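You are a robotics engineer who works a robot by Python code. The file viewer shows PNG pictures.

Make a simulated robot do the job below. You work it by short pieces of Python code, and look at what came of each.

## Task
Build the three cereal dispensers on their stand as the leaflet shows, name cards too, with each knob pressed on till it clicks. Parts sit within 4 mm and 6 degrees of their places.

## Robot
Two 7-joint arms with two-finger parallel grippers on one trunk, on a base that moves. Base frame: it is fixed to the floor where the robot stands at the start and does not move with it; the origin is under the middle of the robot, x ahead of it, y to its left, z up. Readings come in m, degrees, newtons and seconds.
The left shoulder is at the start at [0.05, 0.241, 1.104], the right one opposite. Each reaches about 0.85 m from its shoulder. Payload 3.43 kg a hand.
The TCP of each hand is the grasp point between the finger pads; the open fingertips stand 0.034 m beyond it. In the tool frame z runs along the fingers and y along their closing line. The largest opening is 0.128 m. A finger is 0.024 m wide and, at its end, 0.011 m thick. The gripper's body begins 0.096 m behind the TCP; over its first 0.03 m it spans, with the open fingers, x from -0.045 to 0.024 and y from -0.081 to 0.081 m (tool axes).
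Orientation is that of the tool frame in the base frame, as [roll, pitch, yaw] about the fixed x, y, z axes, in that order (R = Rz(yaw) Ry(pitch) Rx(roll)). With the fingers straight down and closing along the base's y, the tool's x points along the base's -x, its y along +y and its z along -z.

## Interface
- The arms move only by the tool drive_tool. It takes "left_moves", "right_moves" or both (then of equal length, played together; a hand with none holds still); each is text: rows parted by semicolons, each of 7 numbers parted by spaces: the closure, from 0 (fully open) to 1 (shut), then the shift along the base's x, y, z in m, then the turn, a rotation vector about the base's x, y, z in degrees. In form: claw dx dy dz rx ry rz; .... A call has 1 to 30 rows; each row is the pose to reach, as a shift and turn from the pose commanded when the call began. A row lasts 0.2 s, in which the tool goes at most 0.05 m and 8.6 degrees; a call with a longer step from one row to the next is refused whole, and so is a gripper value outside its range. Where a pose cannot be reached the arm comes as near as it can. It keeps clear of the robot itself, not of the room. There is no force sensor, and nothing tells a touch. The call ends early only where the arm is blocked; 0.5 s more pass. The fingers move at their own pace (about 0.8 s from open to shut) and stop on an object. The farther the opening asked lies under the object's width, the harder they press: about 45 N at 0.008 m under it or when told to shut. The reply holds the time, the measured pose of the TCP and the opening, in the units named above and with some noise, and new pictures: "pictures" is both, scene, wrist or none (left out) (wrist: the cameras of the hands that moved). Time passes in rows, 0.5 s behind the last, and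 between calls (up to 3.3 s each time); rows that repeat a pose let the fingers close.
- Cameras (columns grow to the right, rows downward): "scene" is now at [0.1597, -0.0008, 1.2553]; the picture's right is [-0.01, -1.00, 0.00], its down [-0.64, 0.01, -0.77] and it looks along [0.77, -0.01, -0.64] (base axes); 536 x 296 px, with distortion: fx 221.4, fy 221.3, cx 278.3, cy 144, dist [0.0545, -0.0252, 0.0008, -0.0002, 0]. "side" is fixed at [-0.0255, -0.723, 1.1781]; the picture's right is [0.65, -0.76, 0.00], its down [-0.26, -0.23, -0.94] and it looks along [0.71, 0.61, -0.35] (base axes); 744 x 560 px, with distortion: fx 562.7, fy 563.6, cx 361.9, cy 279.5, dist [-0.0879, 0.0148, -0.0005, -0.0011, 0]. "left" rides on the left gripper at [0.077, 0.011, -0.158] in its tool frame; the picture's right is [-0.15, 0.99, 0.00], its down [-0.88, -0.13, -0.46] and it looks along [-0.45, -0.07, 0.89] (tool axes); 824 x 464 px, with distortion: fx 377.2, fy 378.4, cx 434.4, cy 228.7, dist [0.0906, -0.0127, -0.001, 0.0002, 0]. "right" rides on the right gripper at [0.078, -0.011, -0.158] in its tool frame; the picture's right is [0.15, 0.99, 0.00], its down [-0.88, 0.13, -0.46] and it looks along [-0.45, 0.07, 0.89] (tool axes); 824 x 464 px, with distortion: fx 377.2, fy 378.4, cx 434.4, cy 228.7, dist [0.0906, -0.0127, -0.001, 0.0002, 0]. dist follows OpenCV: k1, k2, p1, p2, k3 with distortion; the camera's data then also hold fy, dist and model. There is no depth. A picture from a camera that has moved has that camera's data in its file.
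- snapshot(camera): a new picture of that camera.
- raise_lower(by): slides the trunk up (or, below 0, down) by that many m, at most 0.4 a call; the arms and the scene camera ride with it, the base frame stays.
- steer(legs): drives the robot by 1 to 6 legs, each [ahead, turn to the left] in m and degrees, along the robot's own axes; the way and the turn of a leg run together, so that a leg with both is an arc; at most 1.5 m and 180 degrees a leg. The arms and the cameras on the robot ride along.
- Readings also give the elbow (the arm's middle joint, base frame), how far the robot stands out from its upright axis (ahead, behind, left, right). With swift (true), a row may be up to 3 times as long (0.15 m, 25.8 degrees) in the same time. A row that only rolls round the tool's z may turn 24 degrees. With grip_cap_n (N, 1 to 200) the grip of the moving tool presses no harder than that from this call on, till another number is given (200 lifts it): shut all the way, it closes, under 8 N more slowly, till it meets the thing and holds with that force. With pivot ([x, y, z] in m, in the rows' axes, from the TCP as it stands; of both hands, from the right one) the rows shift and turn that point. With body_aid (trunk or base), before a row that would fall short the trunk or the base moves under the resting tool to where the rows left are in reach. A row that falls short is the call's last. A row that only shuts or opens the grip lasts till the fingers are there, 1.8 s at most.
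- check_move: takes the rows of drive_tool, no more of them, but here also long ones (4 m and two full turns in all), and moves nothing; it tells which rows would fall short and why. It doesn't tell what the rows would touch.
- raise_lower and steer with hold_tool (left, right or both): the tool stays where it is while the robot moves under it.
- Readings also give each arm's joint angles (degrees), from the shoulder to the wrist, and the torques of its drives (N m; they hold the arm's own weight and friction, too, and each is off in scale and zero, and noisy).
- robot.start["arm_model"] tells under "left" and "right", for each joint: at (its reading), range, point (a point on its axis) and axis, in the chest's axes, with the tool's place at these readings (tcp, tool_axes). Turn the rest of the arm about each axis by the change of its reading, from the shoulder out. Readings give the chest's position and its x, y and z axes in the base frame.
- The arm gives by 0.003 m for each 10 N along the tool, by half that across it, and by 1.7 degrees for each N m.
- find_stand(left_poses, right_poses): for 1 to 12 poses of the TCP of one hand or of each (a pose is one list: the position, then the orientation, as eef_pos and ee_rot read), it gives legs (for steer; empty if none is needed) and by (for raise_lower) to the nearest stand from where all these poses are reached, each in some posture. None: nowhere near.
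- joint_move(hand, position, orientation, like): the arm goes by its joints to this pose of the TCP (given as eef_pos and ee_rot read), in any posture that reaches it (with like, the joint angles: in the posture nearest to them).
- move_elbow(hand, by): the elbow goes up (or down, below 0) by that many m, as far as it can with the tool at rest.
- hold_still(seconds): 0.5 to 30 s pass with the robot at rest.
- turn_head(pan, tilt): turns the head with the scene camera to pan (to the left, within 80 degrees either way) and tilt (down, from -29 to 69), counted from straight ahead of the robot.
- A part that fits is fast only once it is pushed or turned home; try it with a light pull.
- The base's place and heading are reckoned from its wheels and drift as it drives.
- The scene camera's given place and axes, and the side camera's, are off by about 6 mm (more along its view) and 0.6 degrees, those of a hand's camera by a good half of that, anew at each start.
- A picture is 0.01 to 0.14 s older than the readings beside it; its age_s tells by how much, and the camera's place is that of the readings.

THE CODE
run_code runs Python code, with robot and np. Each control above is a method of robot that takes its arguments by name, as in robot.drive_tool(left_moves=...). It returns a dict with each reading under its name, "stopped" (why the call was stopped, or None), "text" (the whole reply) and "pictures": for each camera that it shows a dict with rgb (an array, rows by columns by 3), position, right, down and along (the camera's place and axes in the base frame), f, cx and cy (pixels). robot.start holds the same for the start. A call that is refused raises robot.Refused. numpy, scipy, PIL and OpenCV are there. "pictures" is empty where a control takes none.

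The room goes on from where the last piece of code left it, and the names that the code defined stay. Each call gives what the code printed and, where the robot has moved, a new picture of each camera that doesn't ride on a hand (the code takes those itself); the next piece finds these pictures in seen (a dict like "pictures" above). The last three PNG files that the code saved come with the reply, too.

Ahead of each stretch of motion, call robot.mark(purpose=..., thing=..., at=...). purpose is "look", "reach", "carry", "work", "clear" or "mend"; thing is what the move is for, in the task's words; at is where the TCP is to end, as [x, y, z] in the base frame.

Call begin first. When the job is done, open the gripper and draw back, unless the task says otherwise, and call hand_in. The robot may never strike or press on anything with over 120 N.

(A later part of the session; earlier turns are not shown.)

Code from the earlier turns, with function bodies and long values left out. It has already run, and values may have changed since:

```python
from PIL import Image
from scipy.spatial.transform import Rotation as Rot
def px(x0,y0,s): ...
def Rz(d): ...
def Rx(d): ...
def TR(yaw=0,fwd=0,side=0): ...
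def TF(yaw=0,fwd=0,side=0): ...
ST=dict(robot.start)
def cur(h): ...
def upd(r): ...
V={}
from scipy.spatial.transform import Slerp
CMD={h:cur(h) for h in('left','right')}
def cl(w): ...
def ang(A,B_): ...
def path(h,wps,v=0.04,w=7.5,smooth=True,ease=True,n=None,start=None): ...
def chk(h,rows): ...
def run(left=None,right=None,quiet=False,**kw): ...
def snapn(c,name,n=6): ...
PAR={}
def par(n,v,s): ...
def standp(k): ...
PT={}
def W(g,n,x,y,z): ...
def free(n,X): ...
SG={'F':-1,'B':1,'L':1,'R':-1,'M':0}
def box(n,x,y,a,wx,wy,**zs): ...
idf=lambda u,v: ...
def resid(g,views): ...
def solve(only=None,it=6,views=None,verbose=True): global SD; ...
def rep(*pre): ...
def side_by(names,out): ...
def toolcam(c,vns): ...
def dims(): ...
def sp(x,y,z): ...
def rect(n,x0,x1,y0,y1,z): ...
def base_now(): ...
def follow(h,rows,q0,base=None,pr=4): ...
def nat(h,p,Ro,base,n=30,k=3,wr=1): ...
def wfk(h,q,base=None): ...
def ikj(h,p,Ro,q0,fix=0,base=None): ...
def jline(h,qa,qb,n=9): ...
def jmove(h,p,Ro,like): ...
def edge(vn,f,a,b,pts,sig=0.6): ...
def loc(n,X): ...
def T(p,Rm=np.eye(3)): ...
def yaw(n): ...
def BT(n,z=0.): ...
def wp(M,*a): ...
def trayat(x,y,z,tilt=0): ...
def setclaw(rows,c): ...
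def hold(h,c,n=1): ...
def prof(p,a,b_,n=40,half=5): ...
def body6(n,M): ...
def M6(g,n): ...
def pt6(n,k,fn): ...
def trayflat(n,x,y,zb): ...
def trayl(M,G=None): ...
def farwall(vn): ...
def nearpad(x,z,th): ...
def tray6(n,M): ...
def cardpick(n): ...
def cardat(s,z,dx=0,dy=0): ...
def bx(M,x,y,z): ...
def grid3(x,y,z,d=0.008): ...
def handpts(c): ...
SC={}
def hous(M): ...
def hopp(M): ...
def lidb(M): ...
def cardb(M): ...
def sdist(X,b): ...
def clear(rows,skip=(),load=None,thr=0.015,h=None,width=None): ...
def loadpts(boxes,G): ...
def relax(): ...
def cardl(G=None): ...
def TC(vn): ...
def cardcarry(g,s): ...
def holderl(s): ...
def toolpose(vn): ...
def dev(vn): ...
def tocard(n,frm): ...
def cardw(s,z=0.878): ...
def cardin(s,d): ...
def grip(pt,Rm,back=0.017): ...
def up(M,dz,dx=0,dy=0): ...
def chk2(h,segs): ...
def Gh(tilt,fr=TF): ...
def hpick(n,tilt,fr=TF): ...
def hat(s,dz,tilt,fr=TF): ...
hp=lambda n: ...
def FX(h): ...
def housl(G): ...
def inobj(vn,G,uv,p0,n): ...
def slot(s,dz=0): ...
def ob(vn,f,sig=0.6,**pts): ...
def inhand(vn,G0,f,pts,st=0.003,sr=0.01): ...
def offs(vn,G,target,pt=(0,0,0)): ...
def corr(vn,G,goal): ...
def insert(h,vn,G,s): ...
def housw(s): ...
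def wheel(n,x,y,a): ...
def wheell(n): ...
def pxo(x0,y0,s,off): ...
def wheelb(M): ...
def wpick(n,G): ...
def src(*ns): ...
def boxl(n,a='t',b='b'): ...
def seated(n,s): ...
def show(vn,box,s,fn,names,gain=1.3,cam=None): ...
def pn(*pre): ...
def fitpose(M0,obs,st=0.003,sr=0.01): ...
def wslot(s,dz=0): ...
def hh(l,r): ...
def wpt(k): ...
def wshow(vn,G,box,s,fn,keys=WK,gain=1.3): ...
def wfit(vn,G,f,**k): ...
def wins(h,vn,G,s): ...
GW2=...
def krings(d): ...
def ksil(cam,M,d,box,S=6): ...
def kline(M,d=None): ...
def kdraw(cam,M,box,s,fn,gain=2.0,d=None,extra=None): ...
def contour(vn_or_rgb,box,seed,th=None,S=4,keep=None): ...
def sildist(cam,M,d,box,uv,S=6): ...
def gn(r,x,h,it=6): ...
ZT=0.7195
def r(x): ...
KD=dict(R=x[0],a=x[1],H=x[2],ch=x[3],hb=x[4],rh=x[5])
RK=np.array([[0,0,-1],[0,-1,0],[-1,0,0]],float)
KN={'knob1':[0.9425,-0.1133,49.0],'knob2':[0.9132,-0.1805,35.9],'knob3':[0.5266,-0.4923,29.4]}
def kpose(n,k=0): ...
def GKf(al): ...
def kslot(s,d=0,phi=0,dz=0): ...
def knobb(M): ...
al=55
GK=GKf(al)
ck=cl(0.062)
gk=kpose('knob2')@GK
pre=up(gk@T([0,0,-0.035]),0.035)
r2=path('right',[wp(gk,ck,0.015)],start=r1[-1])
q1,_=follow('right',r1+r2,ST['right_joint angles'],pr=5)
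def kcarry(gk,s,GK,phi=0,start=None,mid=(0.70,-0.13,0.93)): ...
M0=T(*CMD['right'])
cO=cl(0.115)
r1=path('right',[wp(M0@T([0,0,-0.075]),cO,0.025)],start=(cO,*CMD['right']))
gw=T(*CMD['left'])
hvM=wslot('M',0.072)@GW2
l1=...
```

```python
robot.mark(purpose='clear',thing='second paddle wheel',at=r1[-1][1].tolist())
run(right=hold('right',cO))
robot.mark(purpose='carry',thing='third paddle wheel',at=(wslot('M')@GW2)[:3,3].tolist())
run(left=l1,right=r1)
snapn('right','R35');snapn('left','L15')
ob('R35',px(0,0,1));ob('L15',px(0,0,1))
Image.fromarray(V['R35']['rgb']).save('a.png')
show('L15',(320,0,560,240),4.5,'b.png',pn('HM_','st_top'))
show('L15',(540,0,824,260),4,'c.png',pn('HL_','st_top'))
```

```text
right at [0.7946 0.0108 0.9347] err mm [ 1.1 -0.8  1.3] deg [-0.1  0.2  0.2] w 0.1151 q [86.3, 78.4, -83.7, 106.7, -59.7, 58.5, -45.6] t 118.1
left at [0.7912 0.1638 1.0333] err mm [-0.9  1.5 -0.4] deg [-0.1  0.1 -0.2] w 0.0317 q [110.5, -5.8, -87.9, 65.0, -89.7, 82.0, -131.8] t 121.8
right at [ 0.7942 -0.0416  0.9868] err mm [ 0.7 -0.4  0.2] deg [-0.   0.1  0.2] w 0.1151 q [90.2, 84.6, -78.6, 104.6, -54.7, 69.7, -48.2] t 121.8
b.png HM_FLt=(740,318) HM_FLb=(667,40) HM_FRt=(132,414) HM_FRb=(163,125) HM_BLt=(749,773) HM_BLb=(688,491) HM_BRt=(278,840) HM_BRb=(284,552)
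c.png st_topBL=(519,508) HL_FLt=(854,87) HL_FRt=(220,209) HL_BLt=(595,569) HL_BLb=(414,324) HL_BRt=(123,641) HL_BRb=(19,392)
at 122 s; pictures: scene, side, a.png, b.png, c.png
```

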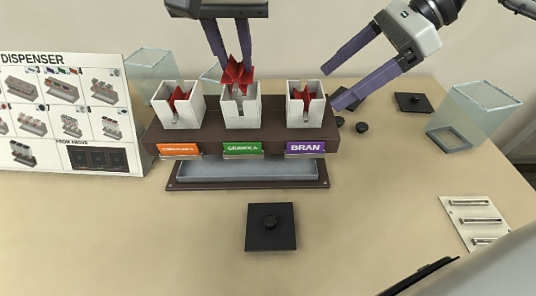

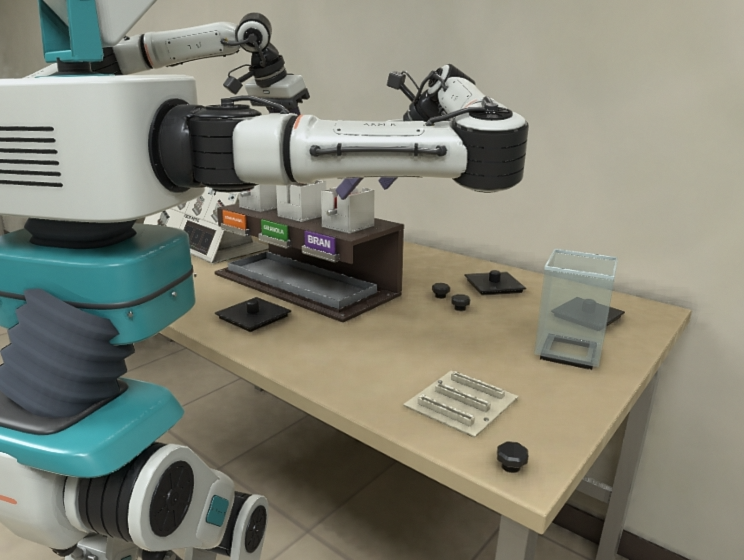

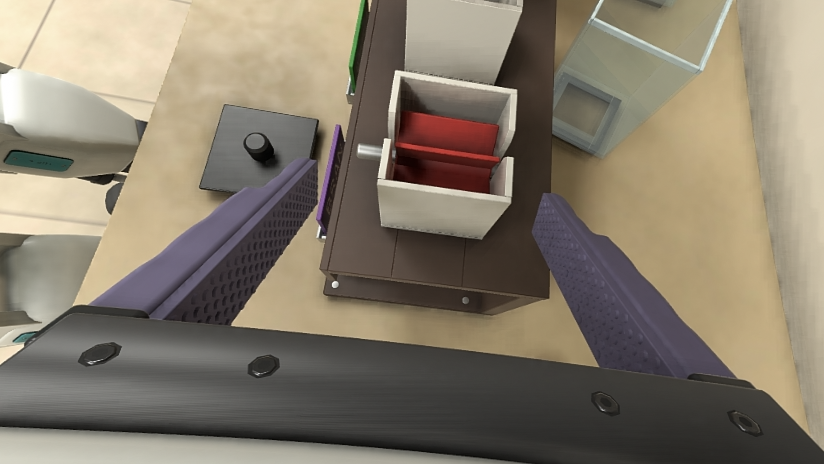

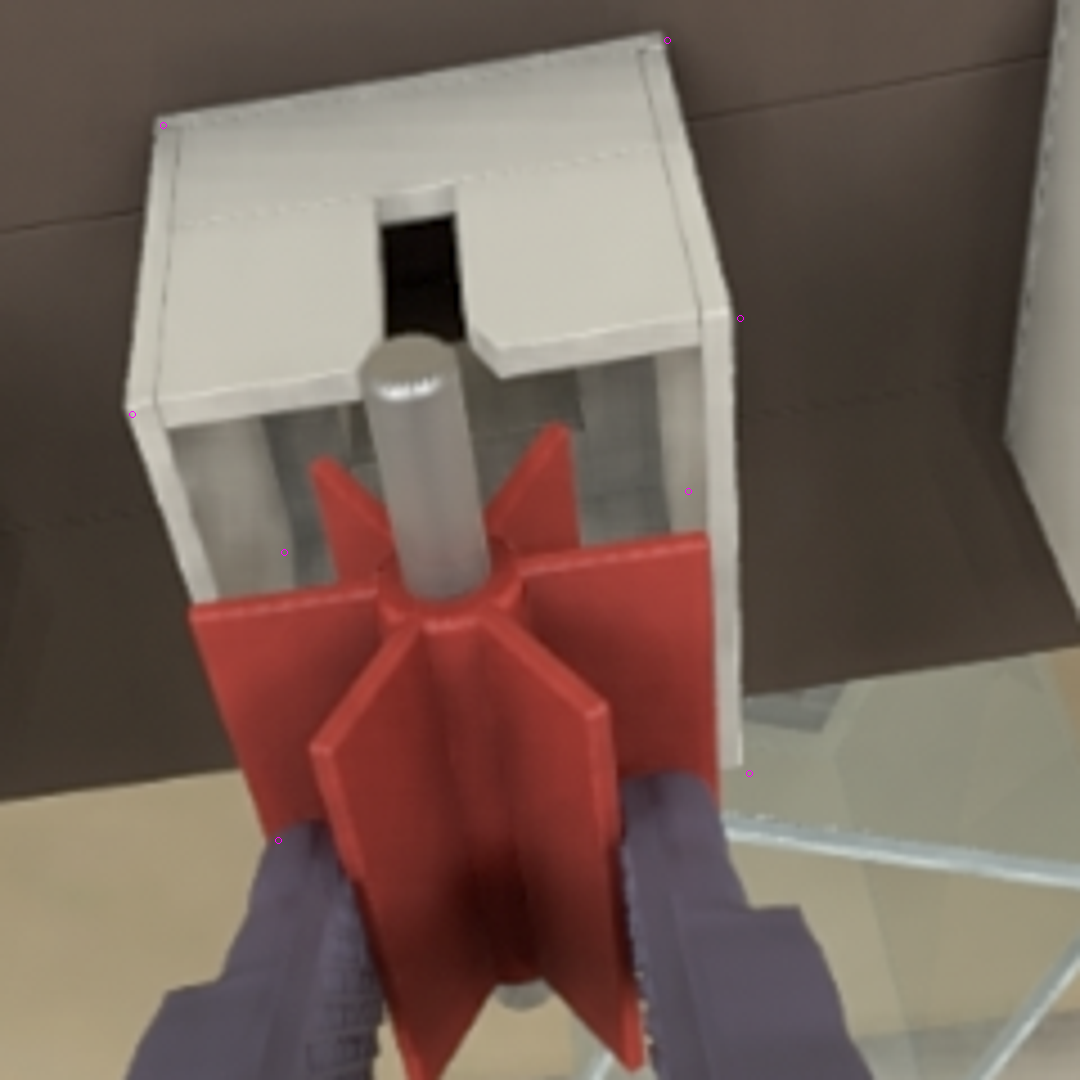

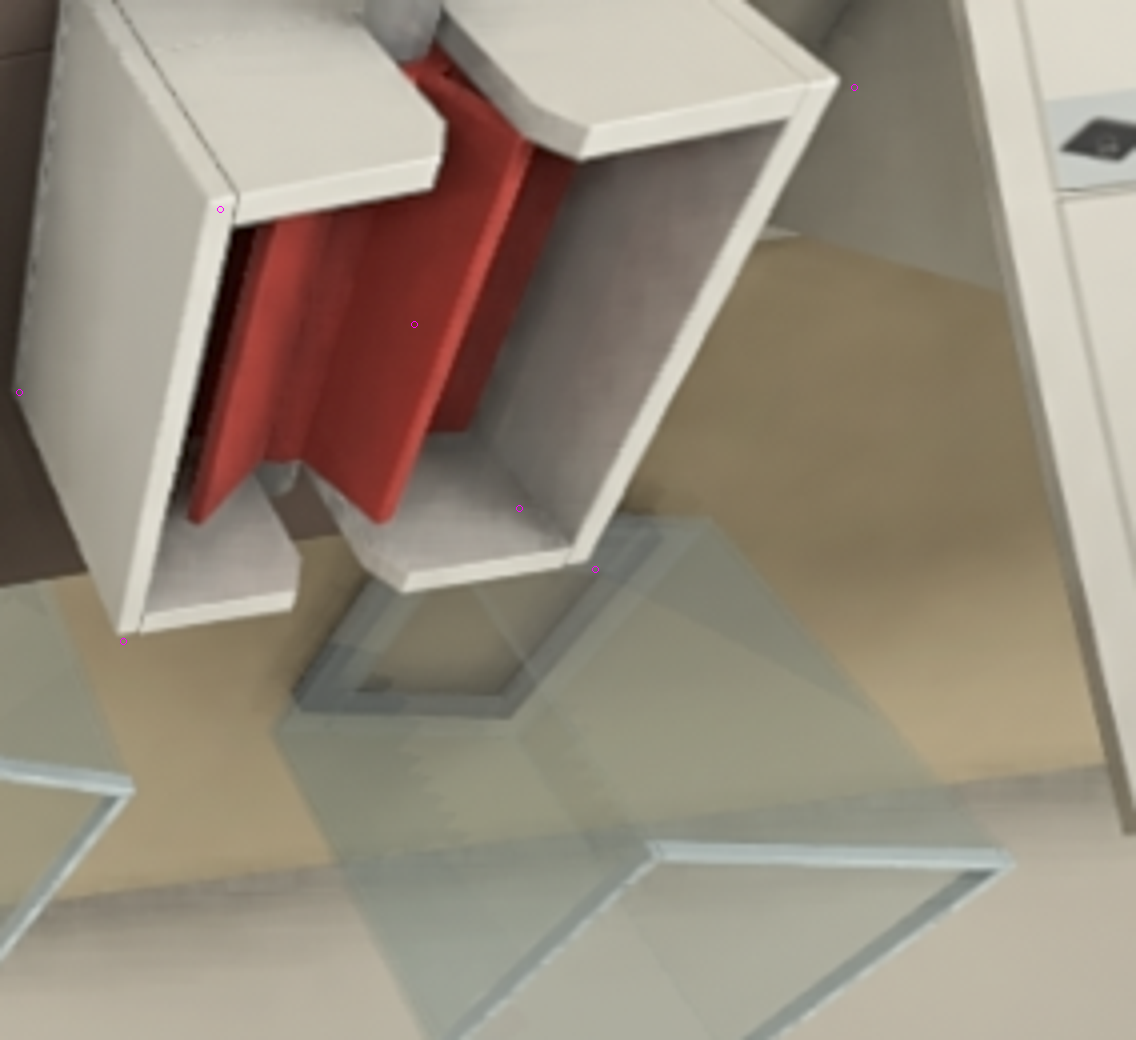

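```python
ob('L15',px(320,0,4.5),0.5,HM_FLt=(730,307),HM_FLb=(661,32),HM_FRt=(124,403),HM_FRb=(157,117),HM_BLt=(741,765))
ob('L15',px(540,0,4),0.5,HL_FLt=(839,76),HL_FRt=(212,198),HL_BLt=(586,561),HL_BRt=(115,634),HL_BRb=(14,386))
solve(only=['L15','HM','HL'],views=['L15','L11','R33','R34','R29','L9']);rep('HM','HL');dev('L15')
GW2=wfit('L15',GW2,px(320,0,4.5),l0=(708,536),l60=(601,709),l120=(319,749),l180=(191,611),l240=(320,462),l300=(557,425),s60=(635,1068),long=(408,365))
offs('L15',GW2,wslot('M'))
l2=wins('left','L15',GW2,'M');print(len(l2),chk('left',l2));hh(l2,hold('right',cO))
robot.mark(purpose='carry',thing='third paddle wheel',at=l2[-1][1].tolist())
run(left=l2)
snapn('left','L16');ob('L16',px(0,0,1));show('L16',(290,30,570,300),4,'b.png',pn('HM_','st_top'))
```

```text
L15 rms 0.54 []
L11 rms 0.47 []
R33 rms 0.47 []
R34 rms 0.64 []
R29 rms 0.76 []
L9 rms 0.66 []
HM .x=800.78(0.10) .y=162.59(0.11) .a=0.18(0.10)
HL .x=801.06(0.08) .y=296.66(0.08) .a=0.17(0.08)
true - commanded mm [-0.4  0.3  1. ] deg [ 0.01  0.24 -0.23]
in hand: shift mm [ 0.1 -0.1 -0.2] deg [-0.11  0.04 -0.19] max px 0.45
L15 part point in target frame mm [-0.5  0.1 72.7] deg [-0.1   0.27 -0.41]
10 every row is in reach
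hand-hand min mm 122 at row 9
left at [0.7909 0.163  0.9651] err mm [-1.5  0.9  4.1] deg [-0.4 -0.1 -0.4] w 0.0317 q [104.5, -4.1, -92.7, 71.6, -95.1, 75.6, -126.0] t 124.1
b.png HM_FLt=(871,495) HM_FLb=(775,127) HM_FRt=(194,586) HM_FRb=(238,207) HM_BLt=(852,880) HM_BLb=(780,535) HM_BRt=(354,940) HM_BRb=(364,591)
at 124 s; pictures: scene, side, L16.png, b.png
```

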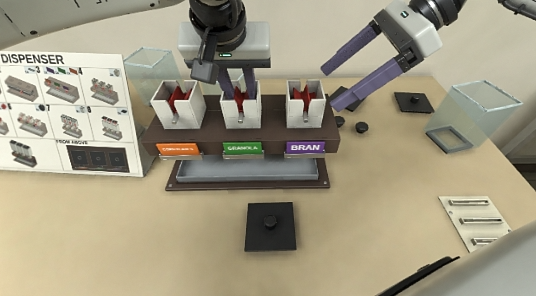

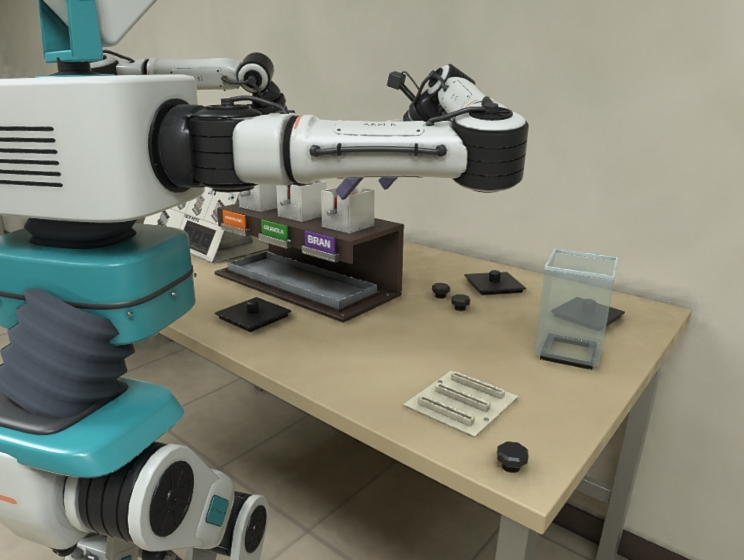

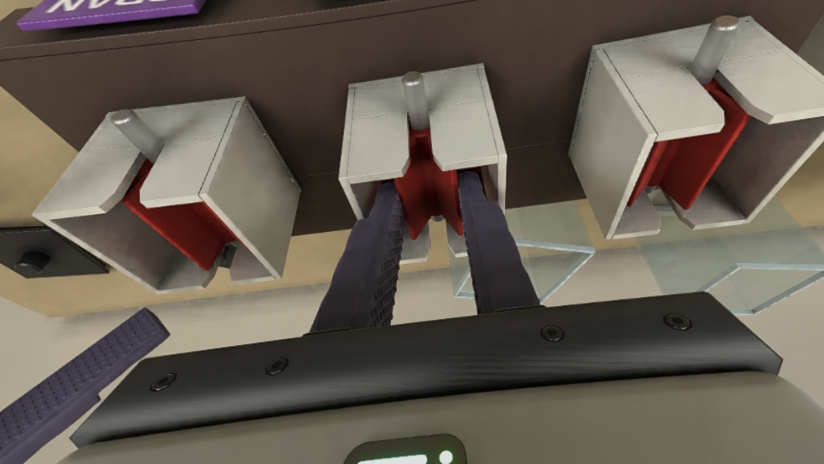

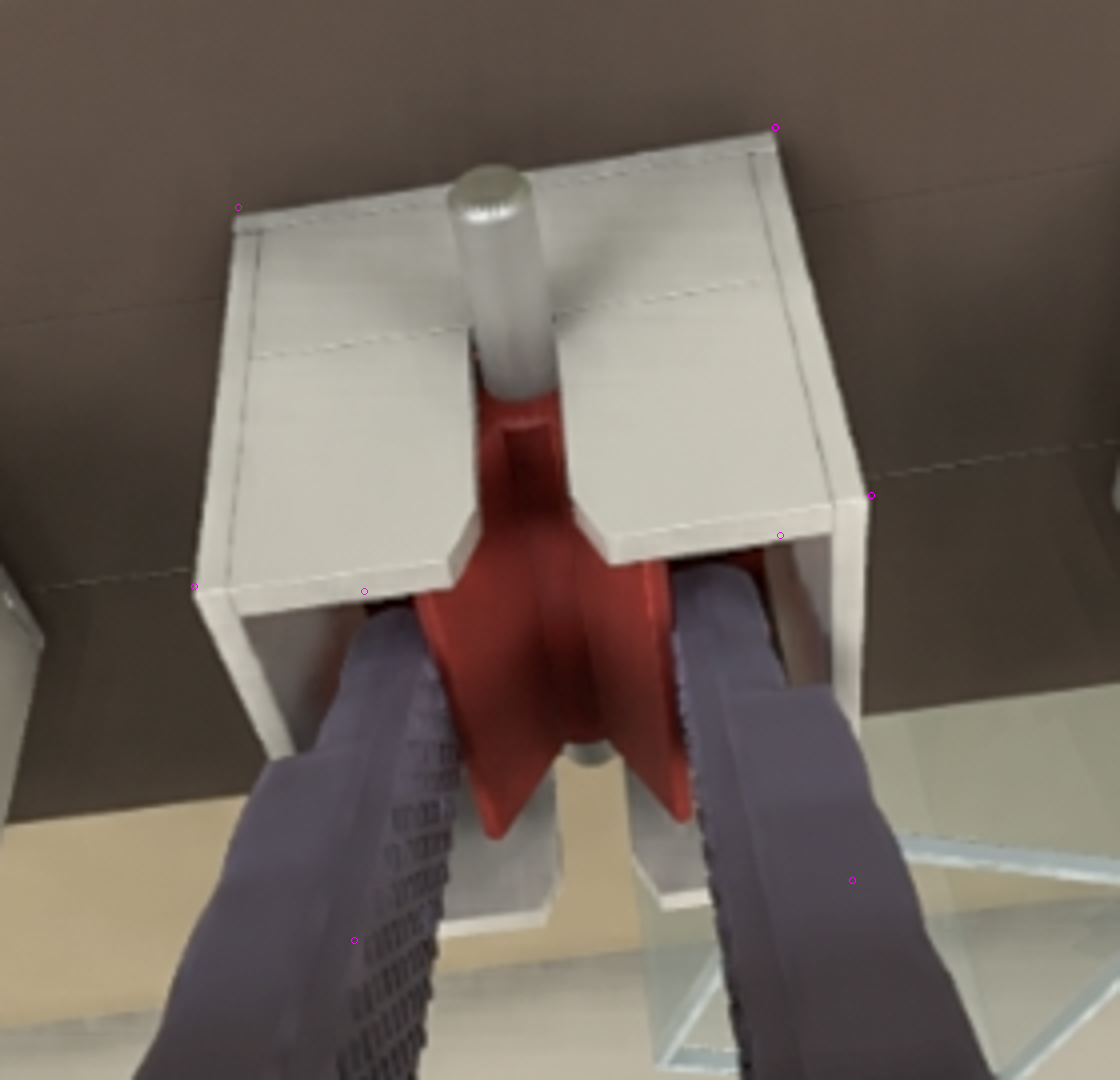

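```python
for s in 'LMR':
    X=(wslot(s)@[-0.058,0,0,1])[:3];free('tip'+s,X)
show('L16',(20,80,320,310),4,'a.png',pn('HR_','tip'))
show('L16',(560,0,824,260),4,'b.png',pn('HL_','tip'))
show('R35',(345,55,535,250),5.5,'c.png',pn('HR_','tip','HM_'))
```

```text
a.png HR_FLt=(741,450) HR_FLb=(897,59) HR_FRt=(35,532) HR_FRb=(352,121) HR_BLt=(1046,788) HR_BLb=(1121,431) HR_BRt=(541,852) HR_BRb=(705,482) tipR=(390,127)
b.png HL_FLb=(761,61) HL_FRt=(356,537) HL_FRb=(134,177) HL_BLt=(759,888) HL_BLb=(501,543) HL_BRt=(179,955) HL_BRb=(34,611) tipL=(672,91)
c.png HR_FLt=(273,81) HR_FLb=(272,449) HR_FRt=(170,713) HR_FRb=(194,943) HR_BLt=(942,191) HR_BLb=(781,527) HR_BRt=(906,818) HR_BRb=(744,1018) HM_FRb=(327,102) HM_BRb=(810,183) tipR=(62,530)
at 124 s; pictures: a.png, b.png, c.png
```

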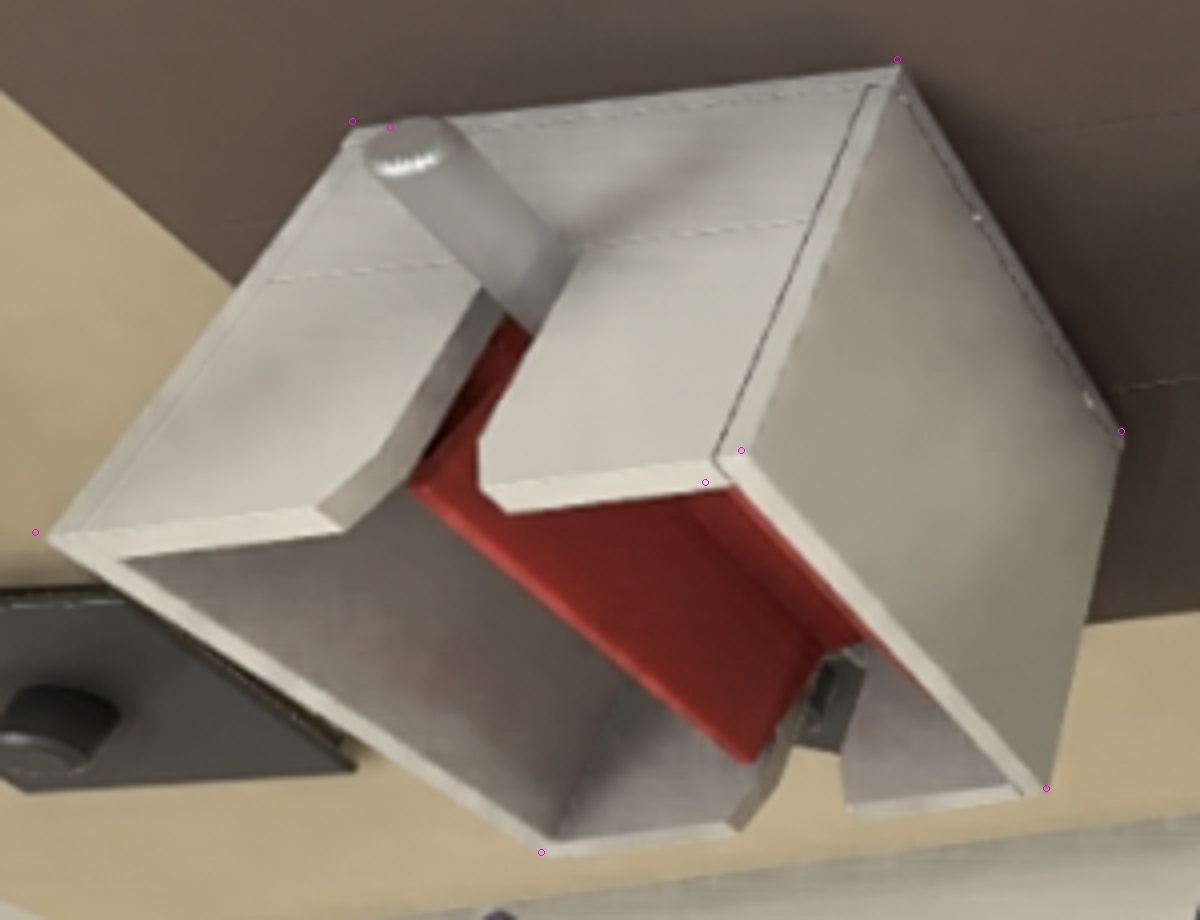

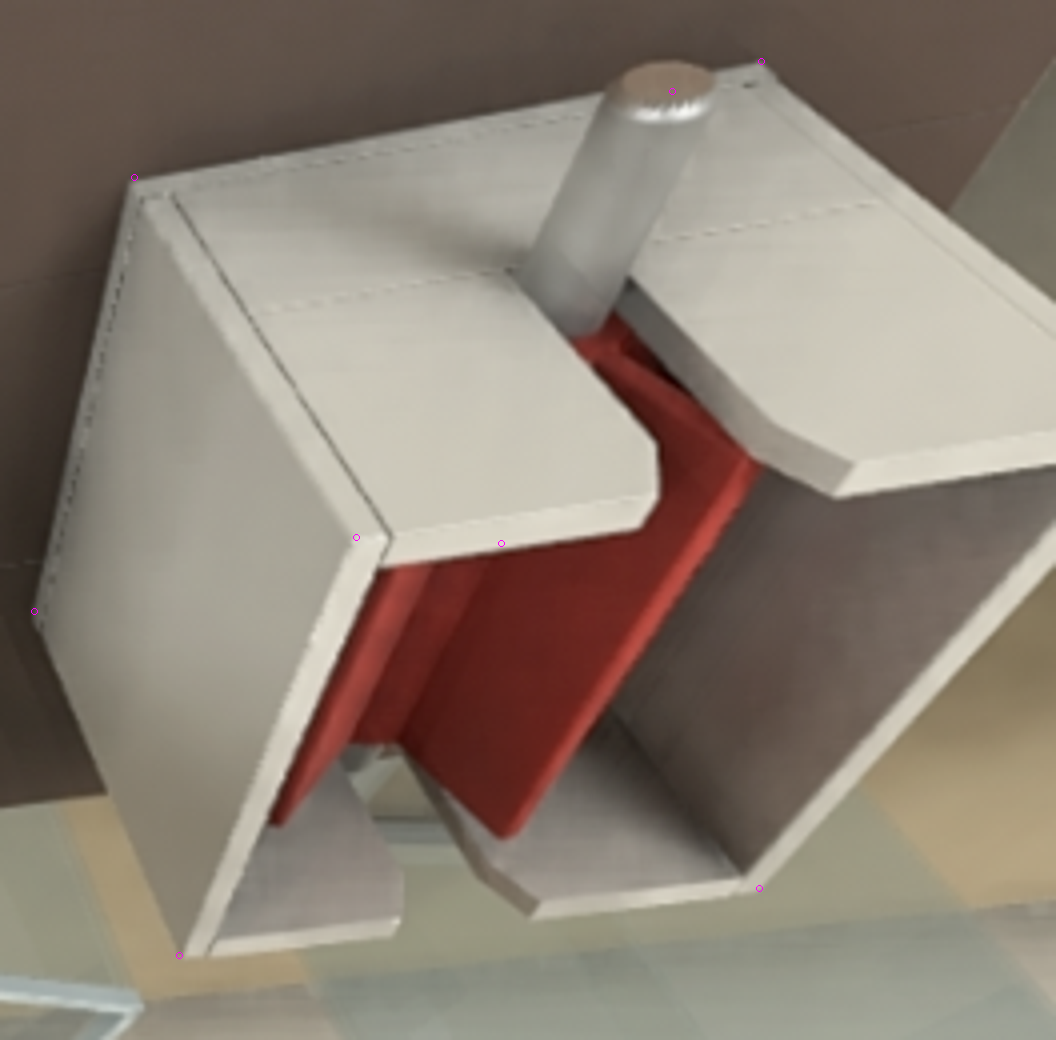

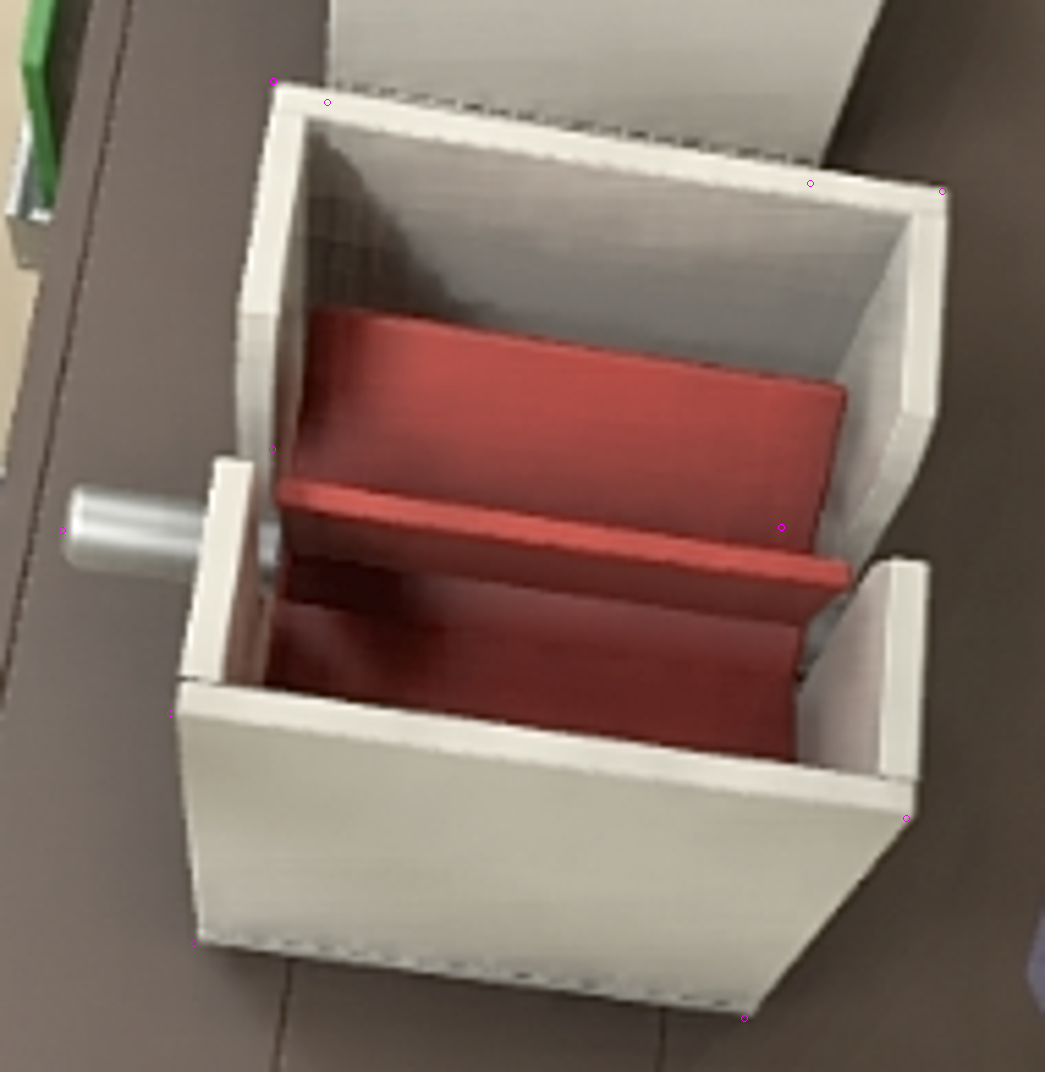

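```python
par('sb',0.033,0.003);par('Hi',0.0337,0.001)
for s in 'LMR':
    for b in 'LR': PT[f'H{s}_seam{b}']=lambda g,s=s,b=b:W(g,'H'+s,-g['Hw'],SG[b]*g['Hi'],g['zs']+g['sb'])
    par(f'ax{s}.x',-0.058,0.0015);par(f'ax{s}.y',0,0.0007)
    PT['tip'+s]=lambda g,s=s:W(g,'H'+s,g[f'ax{s}.x'],g[f'ax{s}.y'],g['zs']+g['AX'])
    for i in range(3): PAR.pop(f'tip{s}.{i}',0)
par('AX',0.038,0.003)
ob('L16',px(20,80,4),0.5,HR_FLt=(745,453),HR_FLb=(899,66),HR_FRt=(44,538),HR_FRb=(353,128,1.5),HR_BLt=(1047,792),HR_BLb=(1124,440),HR_BRt=(546,857),tipR=(404,138),HR_seamR=(266,282,1.5),HR_seamL=(810,222))
ob('L16',px(560,0,4),0.5,HL_FLb=(765,63),HL_FRt=(357,539),HL_FRb=(134,182),HL_BLt=(759,888),HL_BRt=(183,956),HL_BRb=(36,619),tipL=(668,83),HL_seamR=(258,311),HL_seamL=(880,203,1.5))
ob('L16',px(290,30,4),0.5,HM_FLt=(868,498),HM_FLb=(773,131),HM_FRt=(193,594),HM_FRb=(235,214),tipM=(490,186),HM_seamR=(250,357),HM_seamL=(772,281))
ob('R35',px(345,55,5.5),0.5,HR_FLt=(277,82),HR_BLt=(947,191),HR_FRt=(177,712),HR_BRt=(912,816),HR_FRb=(199,940),HR_BRb=(750,1016),tipR=(69,528,1.5))
solve(only=['L16','R35','L15','HM','HL','HR','AX','sb','Hi','axL','axM','axR'],views=['L16','R35','L15','L11','R33','R34','R29','L9']);rep('HL','HM','HR','AX','sb','Hi','axL','axM','axR');dev('L16');offs('L16',GW2,wslot('M'))
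```

```text
L16 rms 0.96 []
R35 rms 0.44 []
L15 rms 0.58 []
L11 rms 0.56 []
R33 rms 0.48 []
R34 rms 0.67 []
R29 rms 0.78 []
L9 rms 0.67 []
HL .x=801.03(0.08) .y=296.72(0.07) .a=0.15(0.06)
HM .x=800.80(0.09) .y=162.42(0.10) .a=0.28(0.09)
HR .x=801.04(0.06) .y=27.43(0.07) .a=0.25(0.06)
AX =37.12(0.37)
sb =33.18(0.20)
Hi =33.49(0.13)
axL .x=-58.90(0.31) .y=-0.47(0.34)
axM .x=-57.99(0.32) .y=0.49(0.24)
axR .x=-57.38(0.25) .y=0.38(0.30)
true - commanded mm [-0.4 -0.2  3.1] deg [-0.34 -0.07 -0.35]
L16 part point in target frame mm [ 0.2 -0.6  2.2] deg [-0.35 -0.3  -0.22]
at 124 s; pictures: none, as the robot has not moved
```

```python
AX=0.038;PAR['AX']=AX
solve(only=['axL','axM','axR'],views=['L16','R35'],verbose=False);rep('axL','axM','axR')
SC['W2']=wheelb(wslot('M'))
def both(M,base,h='right',j3=-90):
    out=[]
    for q0 in([90,60,j3,100,-90,60,0],[90,60,j3,100,90,60,0],[90,60,j3,100,-90,60,-130],[90,60,j3,100,-150,40,120],[60,100,j3,100,0,60,-120],[60,100,j3,100,20,-40,100]):
        q,e=ikj(h,M[:3,3],M[:3,:3],q0,fix=2,base=base)
        if e<1e-3 and not any(np.abs(q-o).max()<5 for o in out): out.append(q)
    return [q.round().astype(int).tolist() for q in out]
for h in(-5,5):
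    B=(0.253,0.057,h,1.10);print('heading',h)
    for al in(50,):
        GK=GKf(al)
        for s in 'RML':
            for phi in(0,20): print(al,s,phi,both(kslot(s,0.02,phi)@GK,B))
        for n,ks in(('knob2',(-1,0,1)),('knob1',(-1,0)),('knob3',(-1,0,1,2,3))):
            for k in ks: print(al,n,round(KN[n][2]+45*k),both(kpose(n,k)@GK,B))
```

```text
axL .x=-59.37(0.21) .y=-1.06(0.22)
axM .x=-58.50(0.23) .y=0.54(0.22)
axR .x=-57.69(0.22) .y=0.85(0.25)
heading -5
50 R 0 [[94, 15, -90, 120, -126, 95, -82], [94, 15, -90, 120, 54, -95, 98]]
50 R 20 [[91, 29, -90, 128, -132, 77, -74], [91, 29, -90, 128, 48, -77, 106]]
50 M 0 [[94, -11, -90, 96, -126, 96, -81], [94, -11, -90, 96, 54, -96, 99]]
50 M 20 [[91, 2, -90, 109, -133, 83, -68], [91, 2, -90, 109, 47, -83, 112]]
50 L 0 []
50 L 20 []
50 knob2 -9 [[66, 32, -90, 85, -161, 57, 81], [66, 32, -90, 85, 19, -57, -99]]
50 knob2 36 [[68, 42, -90, 71, -80, 23, -26], [68, 42, -90, 71, 100, -23, 154]]
50 knob2 81 []
50 knob1 4 [[67, 26, -90, 76, -155, 46, 69], [67, 26, -90, 76, 25, -46, -111]]
50 knob1 49 [[70, 28, -90, 50, -54, 34, -59], [70, 28, -90, 50, 126, -34, 121]]
50 knob3 -16 [[22, 110, -90, 124, 127, 35, 149], [22, 110, -90, 124, -53, -35, -31]]
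50 knob3 29 [[29, 106, -90, 92, 21, 42, -137], [29, 106, -90, 92, -159, -42, 43]]
50 knob3 74 [[50, 83, -90, 53, -24, 87, -132], [50, 83, -90, 53, 156, -87, 48]]
50 knob3 119 []
50 knob3 164 []
heading 5
50 R 0 [[94, 25, -90, 128, -125, 101, -76], [94, 25, -90, 128, 55, -101, 104]]
50 R 20 [[91, 40, -90, 137, -133, 83, -68], [91, 40, -90, 137, 47, -82, 112]]
50 M 0 [[94, -1, -90, 104, -125, 102, -74], [94, -1, -90, 104, 55, -102, 106]]
50 M 20 [[91, 12, -90, 117, -133, 88, -62], [91, 12, -90, 117, 47, -88, 118]]
50 L 0 []
50 L 20 [[91, -13, -90, 89, -133, 86, -65], [91, -13, -90, 89, 47, -86, 115]]
50 knob2 -9 [[64, 47, -90, 96, -163, 60, 88], [64, 47, -90, 96, 17, -60, -92]]
50 knob2 36 [[65, 59, -90, 83, -88, 18, -16], [65, 59, -90, 83, 93, -18, 164]]
50 knob2 81 []
50 knob1 4 [[66, 41, -90, 88, -159, 50, 77], [66, 41, -90, 88, 21, -50, -103]]
50 knob1 49 [[68, 46, -90, 67, -59, 27, -51], [68, 46, -90, 67, 121, -27, 129]]
50 knob3 -16 [[-3, 114, -90, 124, 116, 57, 170], [-3, 114, -90, 124, -64, -57, -10]]
50 knob3 29 [[-2, 110, -90, 92, 55, 61, -162], [-2, 110, -90, 92, -125, -61, 18]]
50 knob3 74 [[28, 94, -90, 55, -4, 85, -145]]
50 knob3 119 [[53, 71, -90, 27, -50, 113, -165], [53, 71, -90, 27, 130, -113, 15]]
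50 knob3 164 [[62, 69, -90, 49, 99, -114, -1]]
at 124 s; pictures: none, as the robot has not moved
```

```python
M0=T(*CMD['left']);co=cl(0.038)
l1=path('left',[wp(up(M0,0.04),co,0.015),wp(up(M0,0.085,-0.015,0.015),co,0.03),((0.70,0.36,1.07),TR(-5,25),co),((0.64,0.53,1.06),TR(-12,25),co)],start=(co,*CMD['left']))
clear(l1[2:]);print(len(l1),chk('left',l1));follow('left',l1,ST['left_joint angles'],pr=4)
# the right hand and arm riding along
b=np.array([0.2535,0.0565,0])
rr=[(cO,Rz(a)@(CMD['right'][0]-b)+b,Rz(a)@CMD['right'][1]) for a in np.linspace(0,-19,8)];clear(rr,thr=0.04)
print(wfk('right',ST['right_joint angles'])[2].round(2))
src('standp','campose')
```

```text
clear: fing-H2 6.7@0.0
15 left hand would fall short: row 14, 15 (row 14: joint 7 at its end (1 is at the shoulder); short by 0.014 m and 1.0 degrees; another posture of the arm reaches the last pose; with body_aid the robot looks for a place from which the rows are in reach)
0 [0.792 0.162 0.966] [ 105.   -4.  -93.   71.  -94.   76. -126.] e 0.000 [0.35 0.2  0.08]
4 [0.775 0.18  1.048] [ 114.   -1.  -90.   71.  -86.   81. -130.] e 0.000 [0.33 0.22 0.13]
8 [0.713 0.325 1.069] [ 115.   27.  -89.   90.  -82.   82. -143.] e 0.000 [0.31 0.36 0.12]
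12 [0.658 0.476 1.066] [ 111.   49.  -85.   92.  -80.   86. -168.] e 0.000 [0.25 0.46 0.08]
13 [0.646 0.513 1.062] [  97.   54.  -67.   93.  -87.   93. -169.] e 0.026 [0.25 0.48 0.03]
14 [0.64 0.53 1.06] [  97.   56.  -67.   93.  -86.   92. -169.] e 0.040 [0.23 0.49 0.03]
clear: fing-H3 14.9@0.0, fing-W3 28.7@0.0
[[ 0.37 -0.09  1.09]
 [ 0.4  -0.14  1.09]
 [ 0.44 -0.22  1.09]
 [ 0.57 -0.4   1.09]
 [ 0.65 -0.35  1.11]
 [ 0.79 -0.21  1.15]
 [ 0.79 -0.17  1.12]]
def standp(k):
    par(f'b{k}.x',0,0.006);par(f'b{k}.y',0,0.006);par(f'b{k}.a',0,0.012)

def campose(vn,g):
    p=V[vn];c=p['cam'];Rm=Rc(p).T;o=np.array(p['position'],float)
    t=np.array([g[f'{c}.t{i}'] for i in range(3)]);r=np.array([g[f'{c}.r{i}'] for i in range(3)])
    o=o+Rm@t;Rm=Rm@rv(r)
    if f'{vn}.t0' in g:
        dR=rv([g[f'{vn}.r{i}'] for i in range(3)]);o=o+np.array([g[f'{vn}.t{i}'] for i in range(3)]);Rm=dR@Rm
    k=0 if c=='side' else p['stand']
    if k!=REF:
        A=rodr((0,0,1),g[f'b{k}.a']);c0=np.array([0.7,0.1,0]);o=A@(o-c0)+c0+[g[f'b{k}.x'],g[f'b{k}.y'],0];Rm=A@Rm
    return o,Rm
at 124 s; pictures: scene, side
```

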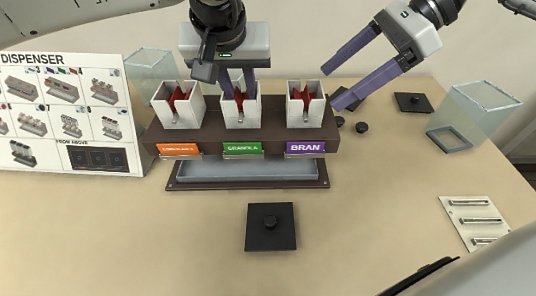

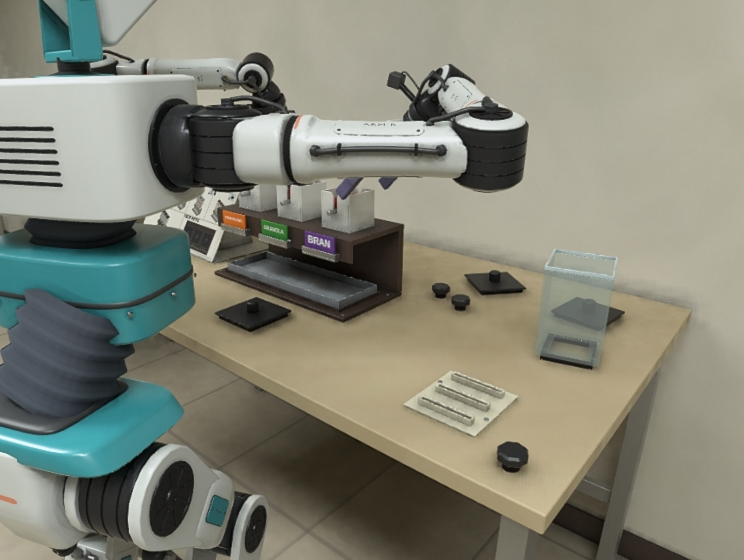

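```python
l1=path('left',[wp(up(M0,0.04),co,0.015),wp(up(M0,0.085,-0.015,0.015),co,0.03),((0.71,0.35,1.07),TR(6,25),co),((0.66,0.51,1.06),TR(12,25),co)],start=(co,*CMD['left']))
t=chk('left',l1);print(t)
if 'every' in t:
    robot.mark(purpose='clear',thing='third paddle wheel',at=l1[-1][1].tolist())
    run(left=hold('left',co))
    run(left=l1)
    robot.mark(purpose='reach',thing='first knob (base turns to give the right arm room)',at=(kpose('knob2')@GKf(50))[:3,3].tolist())
    r=upd(robot.steer(legs=[[0,-17.5]],hold_tool='left'));print(r['text'])
```

```text
every row is in reach
left at [0.7909 0.1635 0.9598] err mm [-1.5  1.4 -1.2] deg [ 0.1 -0.1 -0.2] w 0.0382 q [104.4, -4.1, -93.2, 72.1, -95.4, 75.6, -125.6] t 124.9
left at [0.6582 0.5104 1.0604] err mm [-1.8  0.4  0.4] deg [-0.1 -0.1 -0.4] w 0.0382 q [111.0, 48.8, -85.6, 92.8, -88.2, 88.2, -147.8] t 128.5
clock: 131.9
left_eef_pos: [0.6566, 0.5108, 1.0606]
left_ee_rot: [180.0, 25.0, -168.2]
left_grip_width: 0.0382
left_joint angles: [114.9, 76.1, -83.4, 108.6, -89.6, 97.2, -143.4]
left_joint torques: [7.34, -4.61, 5.9, -1.77, -0.03, -0.45, 0.01]
left_elbow: [0.3185, 0.6056, 1.1348]
right_eef_pos: [0.7377, -0.1979, 0.9876]
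right_ee_rot: [180.0, -44.9, 72.7]
right_grip_width: 0.1151
right_joint angles: [89.4, 84.8, -77.9, 104.9, -54.9, 69.2, -47.9]
right_joint torques: [7.65, 0.46, 6.89, -0.15, 0.58, -0.62, -0.09]
right_elbow: [0.418, -0.4764, 1.1005]
trunk travel left (down, up): [-0.264, 0.138]
robot x, y, heading: [0.2514, 0.0522, 7.3]
stands out: [0.526, 0.28, 0.599, 0.605]
chest position: [0.2538, 0.055, 1.0917]
chest axes: [[0.992, 0.1266, 0.0], [-0.1266, 0.992, -0.0001], [0.0, 0.0001, 1.0]]
head pan, tilt: [-25.0, 48.0]
at 132 s; pictures: scene, side
```

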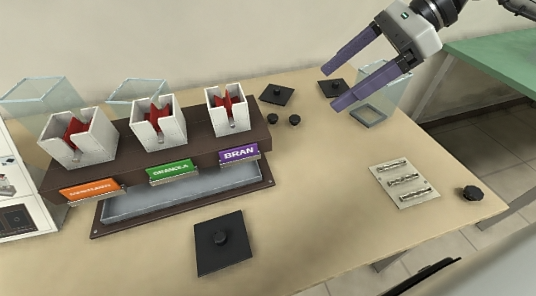

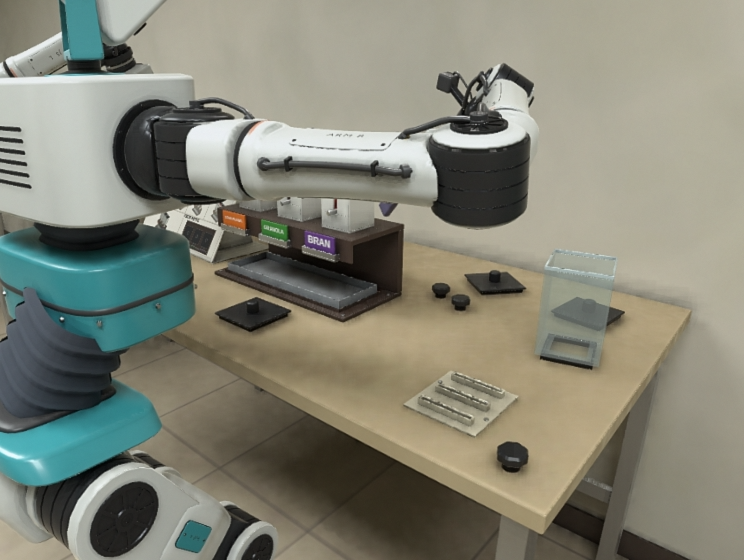

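```python
STAND=2;standp(2)
for h in('left','right'): CMD[h]=cur(h)
snapn('right','R36');snapn('left','L17');snapn('scene','S19',6)
for v in('R36','L17','S19'): ob(v,px(0,0,1))
allp=pn('H L'.replace(' ',''),'HM_','HR_','st_top','screw','base','lid1b_','rack','rscrew','hop')
show('R36',(0,0,824,464),1.7,'a.png',allp)
show('L17',(0,0,824,464),1.7,'b.png',allp)
show('S19',(0,60,536,296),2.7,'c.png',allp)
```

```text
a.png st_topFR=(622,167) st_topBR=(943,131) screwFR=(617,289) baseR=(605,307) rack_BL=(620,724) lid1b_FL=(344,71) lid1b_FR=(357,202) lid1b_BL=(501,62) lid1b_BR=(521,186) HR_FRb=(685,95) HR_BRb=(828,81) HR_seamR=(685,31)
b.png st_topFL=(427,185) st_topBL=(500,386) screwFL=(450,19) hop1_FL=(738,494) hop1_FR=(624,483) hop1_BL=(706,543) hop1_BR=(604,535) hop2_FL=(419,449) hop2_FR=(247,422) hop2_BL=(405,511) hop2_BR=(255,493) HL_FLt=(333,346) HL_FLb=(376,243) HL_FRt=(145,344) HL_FRb=(216,237) HL_BLt=(390,434) HL_BLb=(421,337) HL_BRt=(238,437) HL_BRb=(288,336) HM_FLb=(79,231) HM_BLt=(108,438) HM_BLb=(176,334) HM_BRb=(21,332) HL_seamL=(349,285) HL_seamR=(198,281) HM_seamL=(29,276)
c.png st_topFL=(103,355) st_topBL=(178,185) screwFL=(260,460) baseL=(244,479) st_topFR=(735,207) st_topBR=(685,92) screwFR=(730,326) baseR=(745,334) hop1_FR=(111,104) hop1_BL=(68,47) hop1_BR=(176,42) hop2_FL=(287,111) hop2_FR=(404,117) hop2_BL=(349,49) hop2_BR=(452,53) hop3_FL=(1048,69) hop3_FR=(1117,38) hop3_BL=(968,24) rack_FR=(1192,366) rack_FL=(1081,404) rack_BL=(995,290) lid1b_FL=(535,584) lid1b_FR=(681,529) lid1b_BL=(524,444) lid1b_BR=(651,403) rscrew=(1151,329) HL_FLt=(103,219) HL_FLb=(188,293) HL_FRt=(247,191) HL_FRb=(312,266) HL_BLt=(143,142) HL_BLb=(216,218) HL_BRt=(270,121) HL_BRb=(326,196) HR_FLt=(564,133) HR_FLb=(586,207) HR_FRt=(669,113) HR_FRb=(679,186) HR_BLt=(553,75) HR_BLb=(574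,149) HR_BRt=(648,59) HR_BRb=(659,132) HM_FLt=(351,173) HM_FLb=(401,247) HM_FRt=(475,149) HM_FRb=(508,224) HM_BLt=(362,106) HM_BLb=(407,181) HM_BRt=(473,88) HM_BRb=(503,162) HL_seamL=(160,261) HL_seamR=(278,237) HM_seamL=(387,215) HM_seamR=(488,194) HR_seamL=(583,175) HR_seamR=(669,157)
at 132 s; pictures: a.png, b.png, c.png
```

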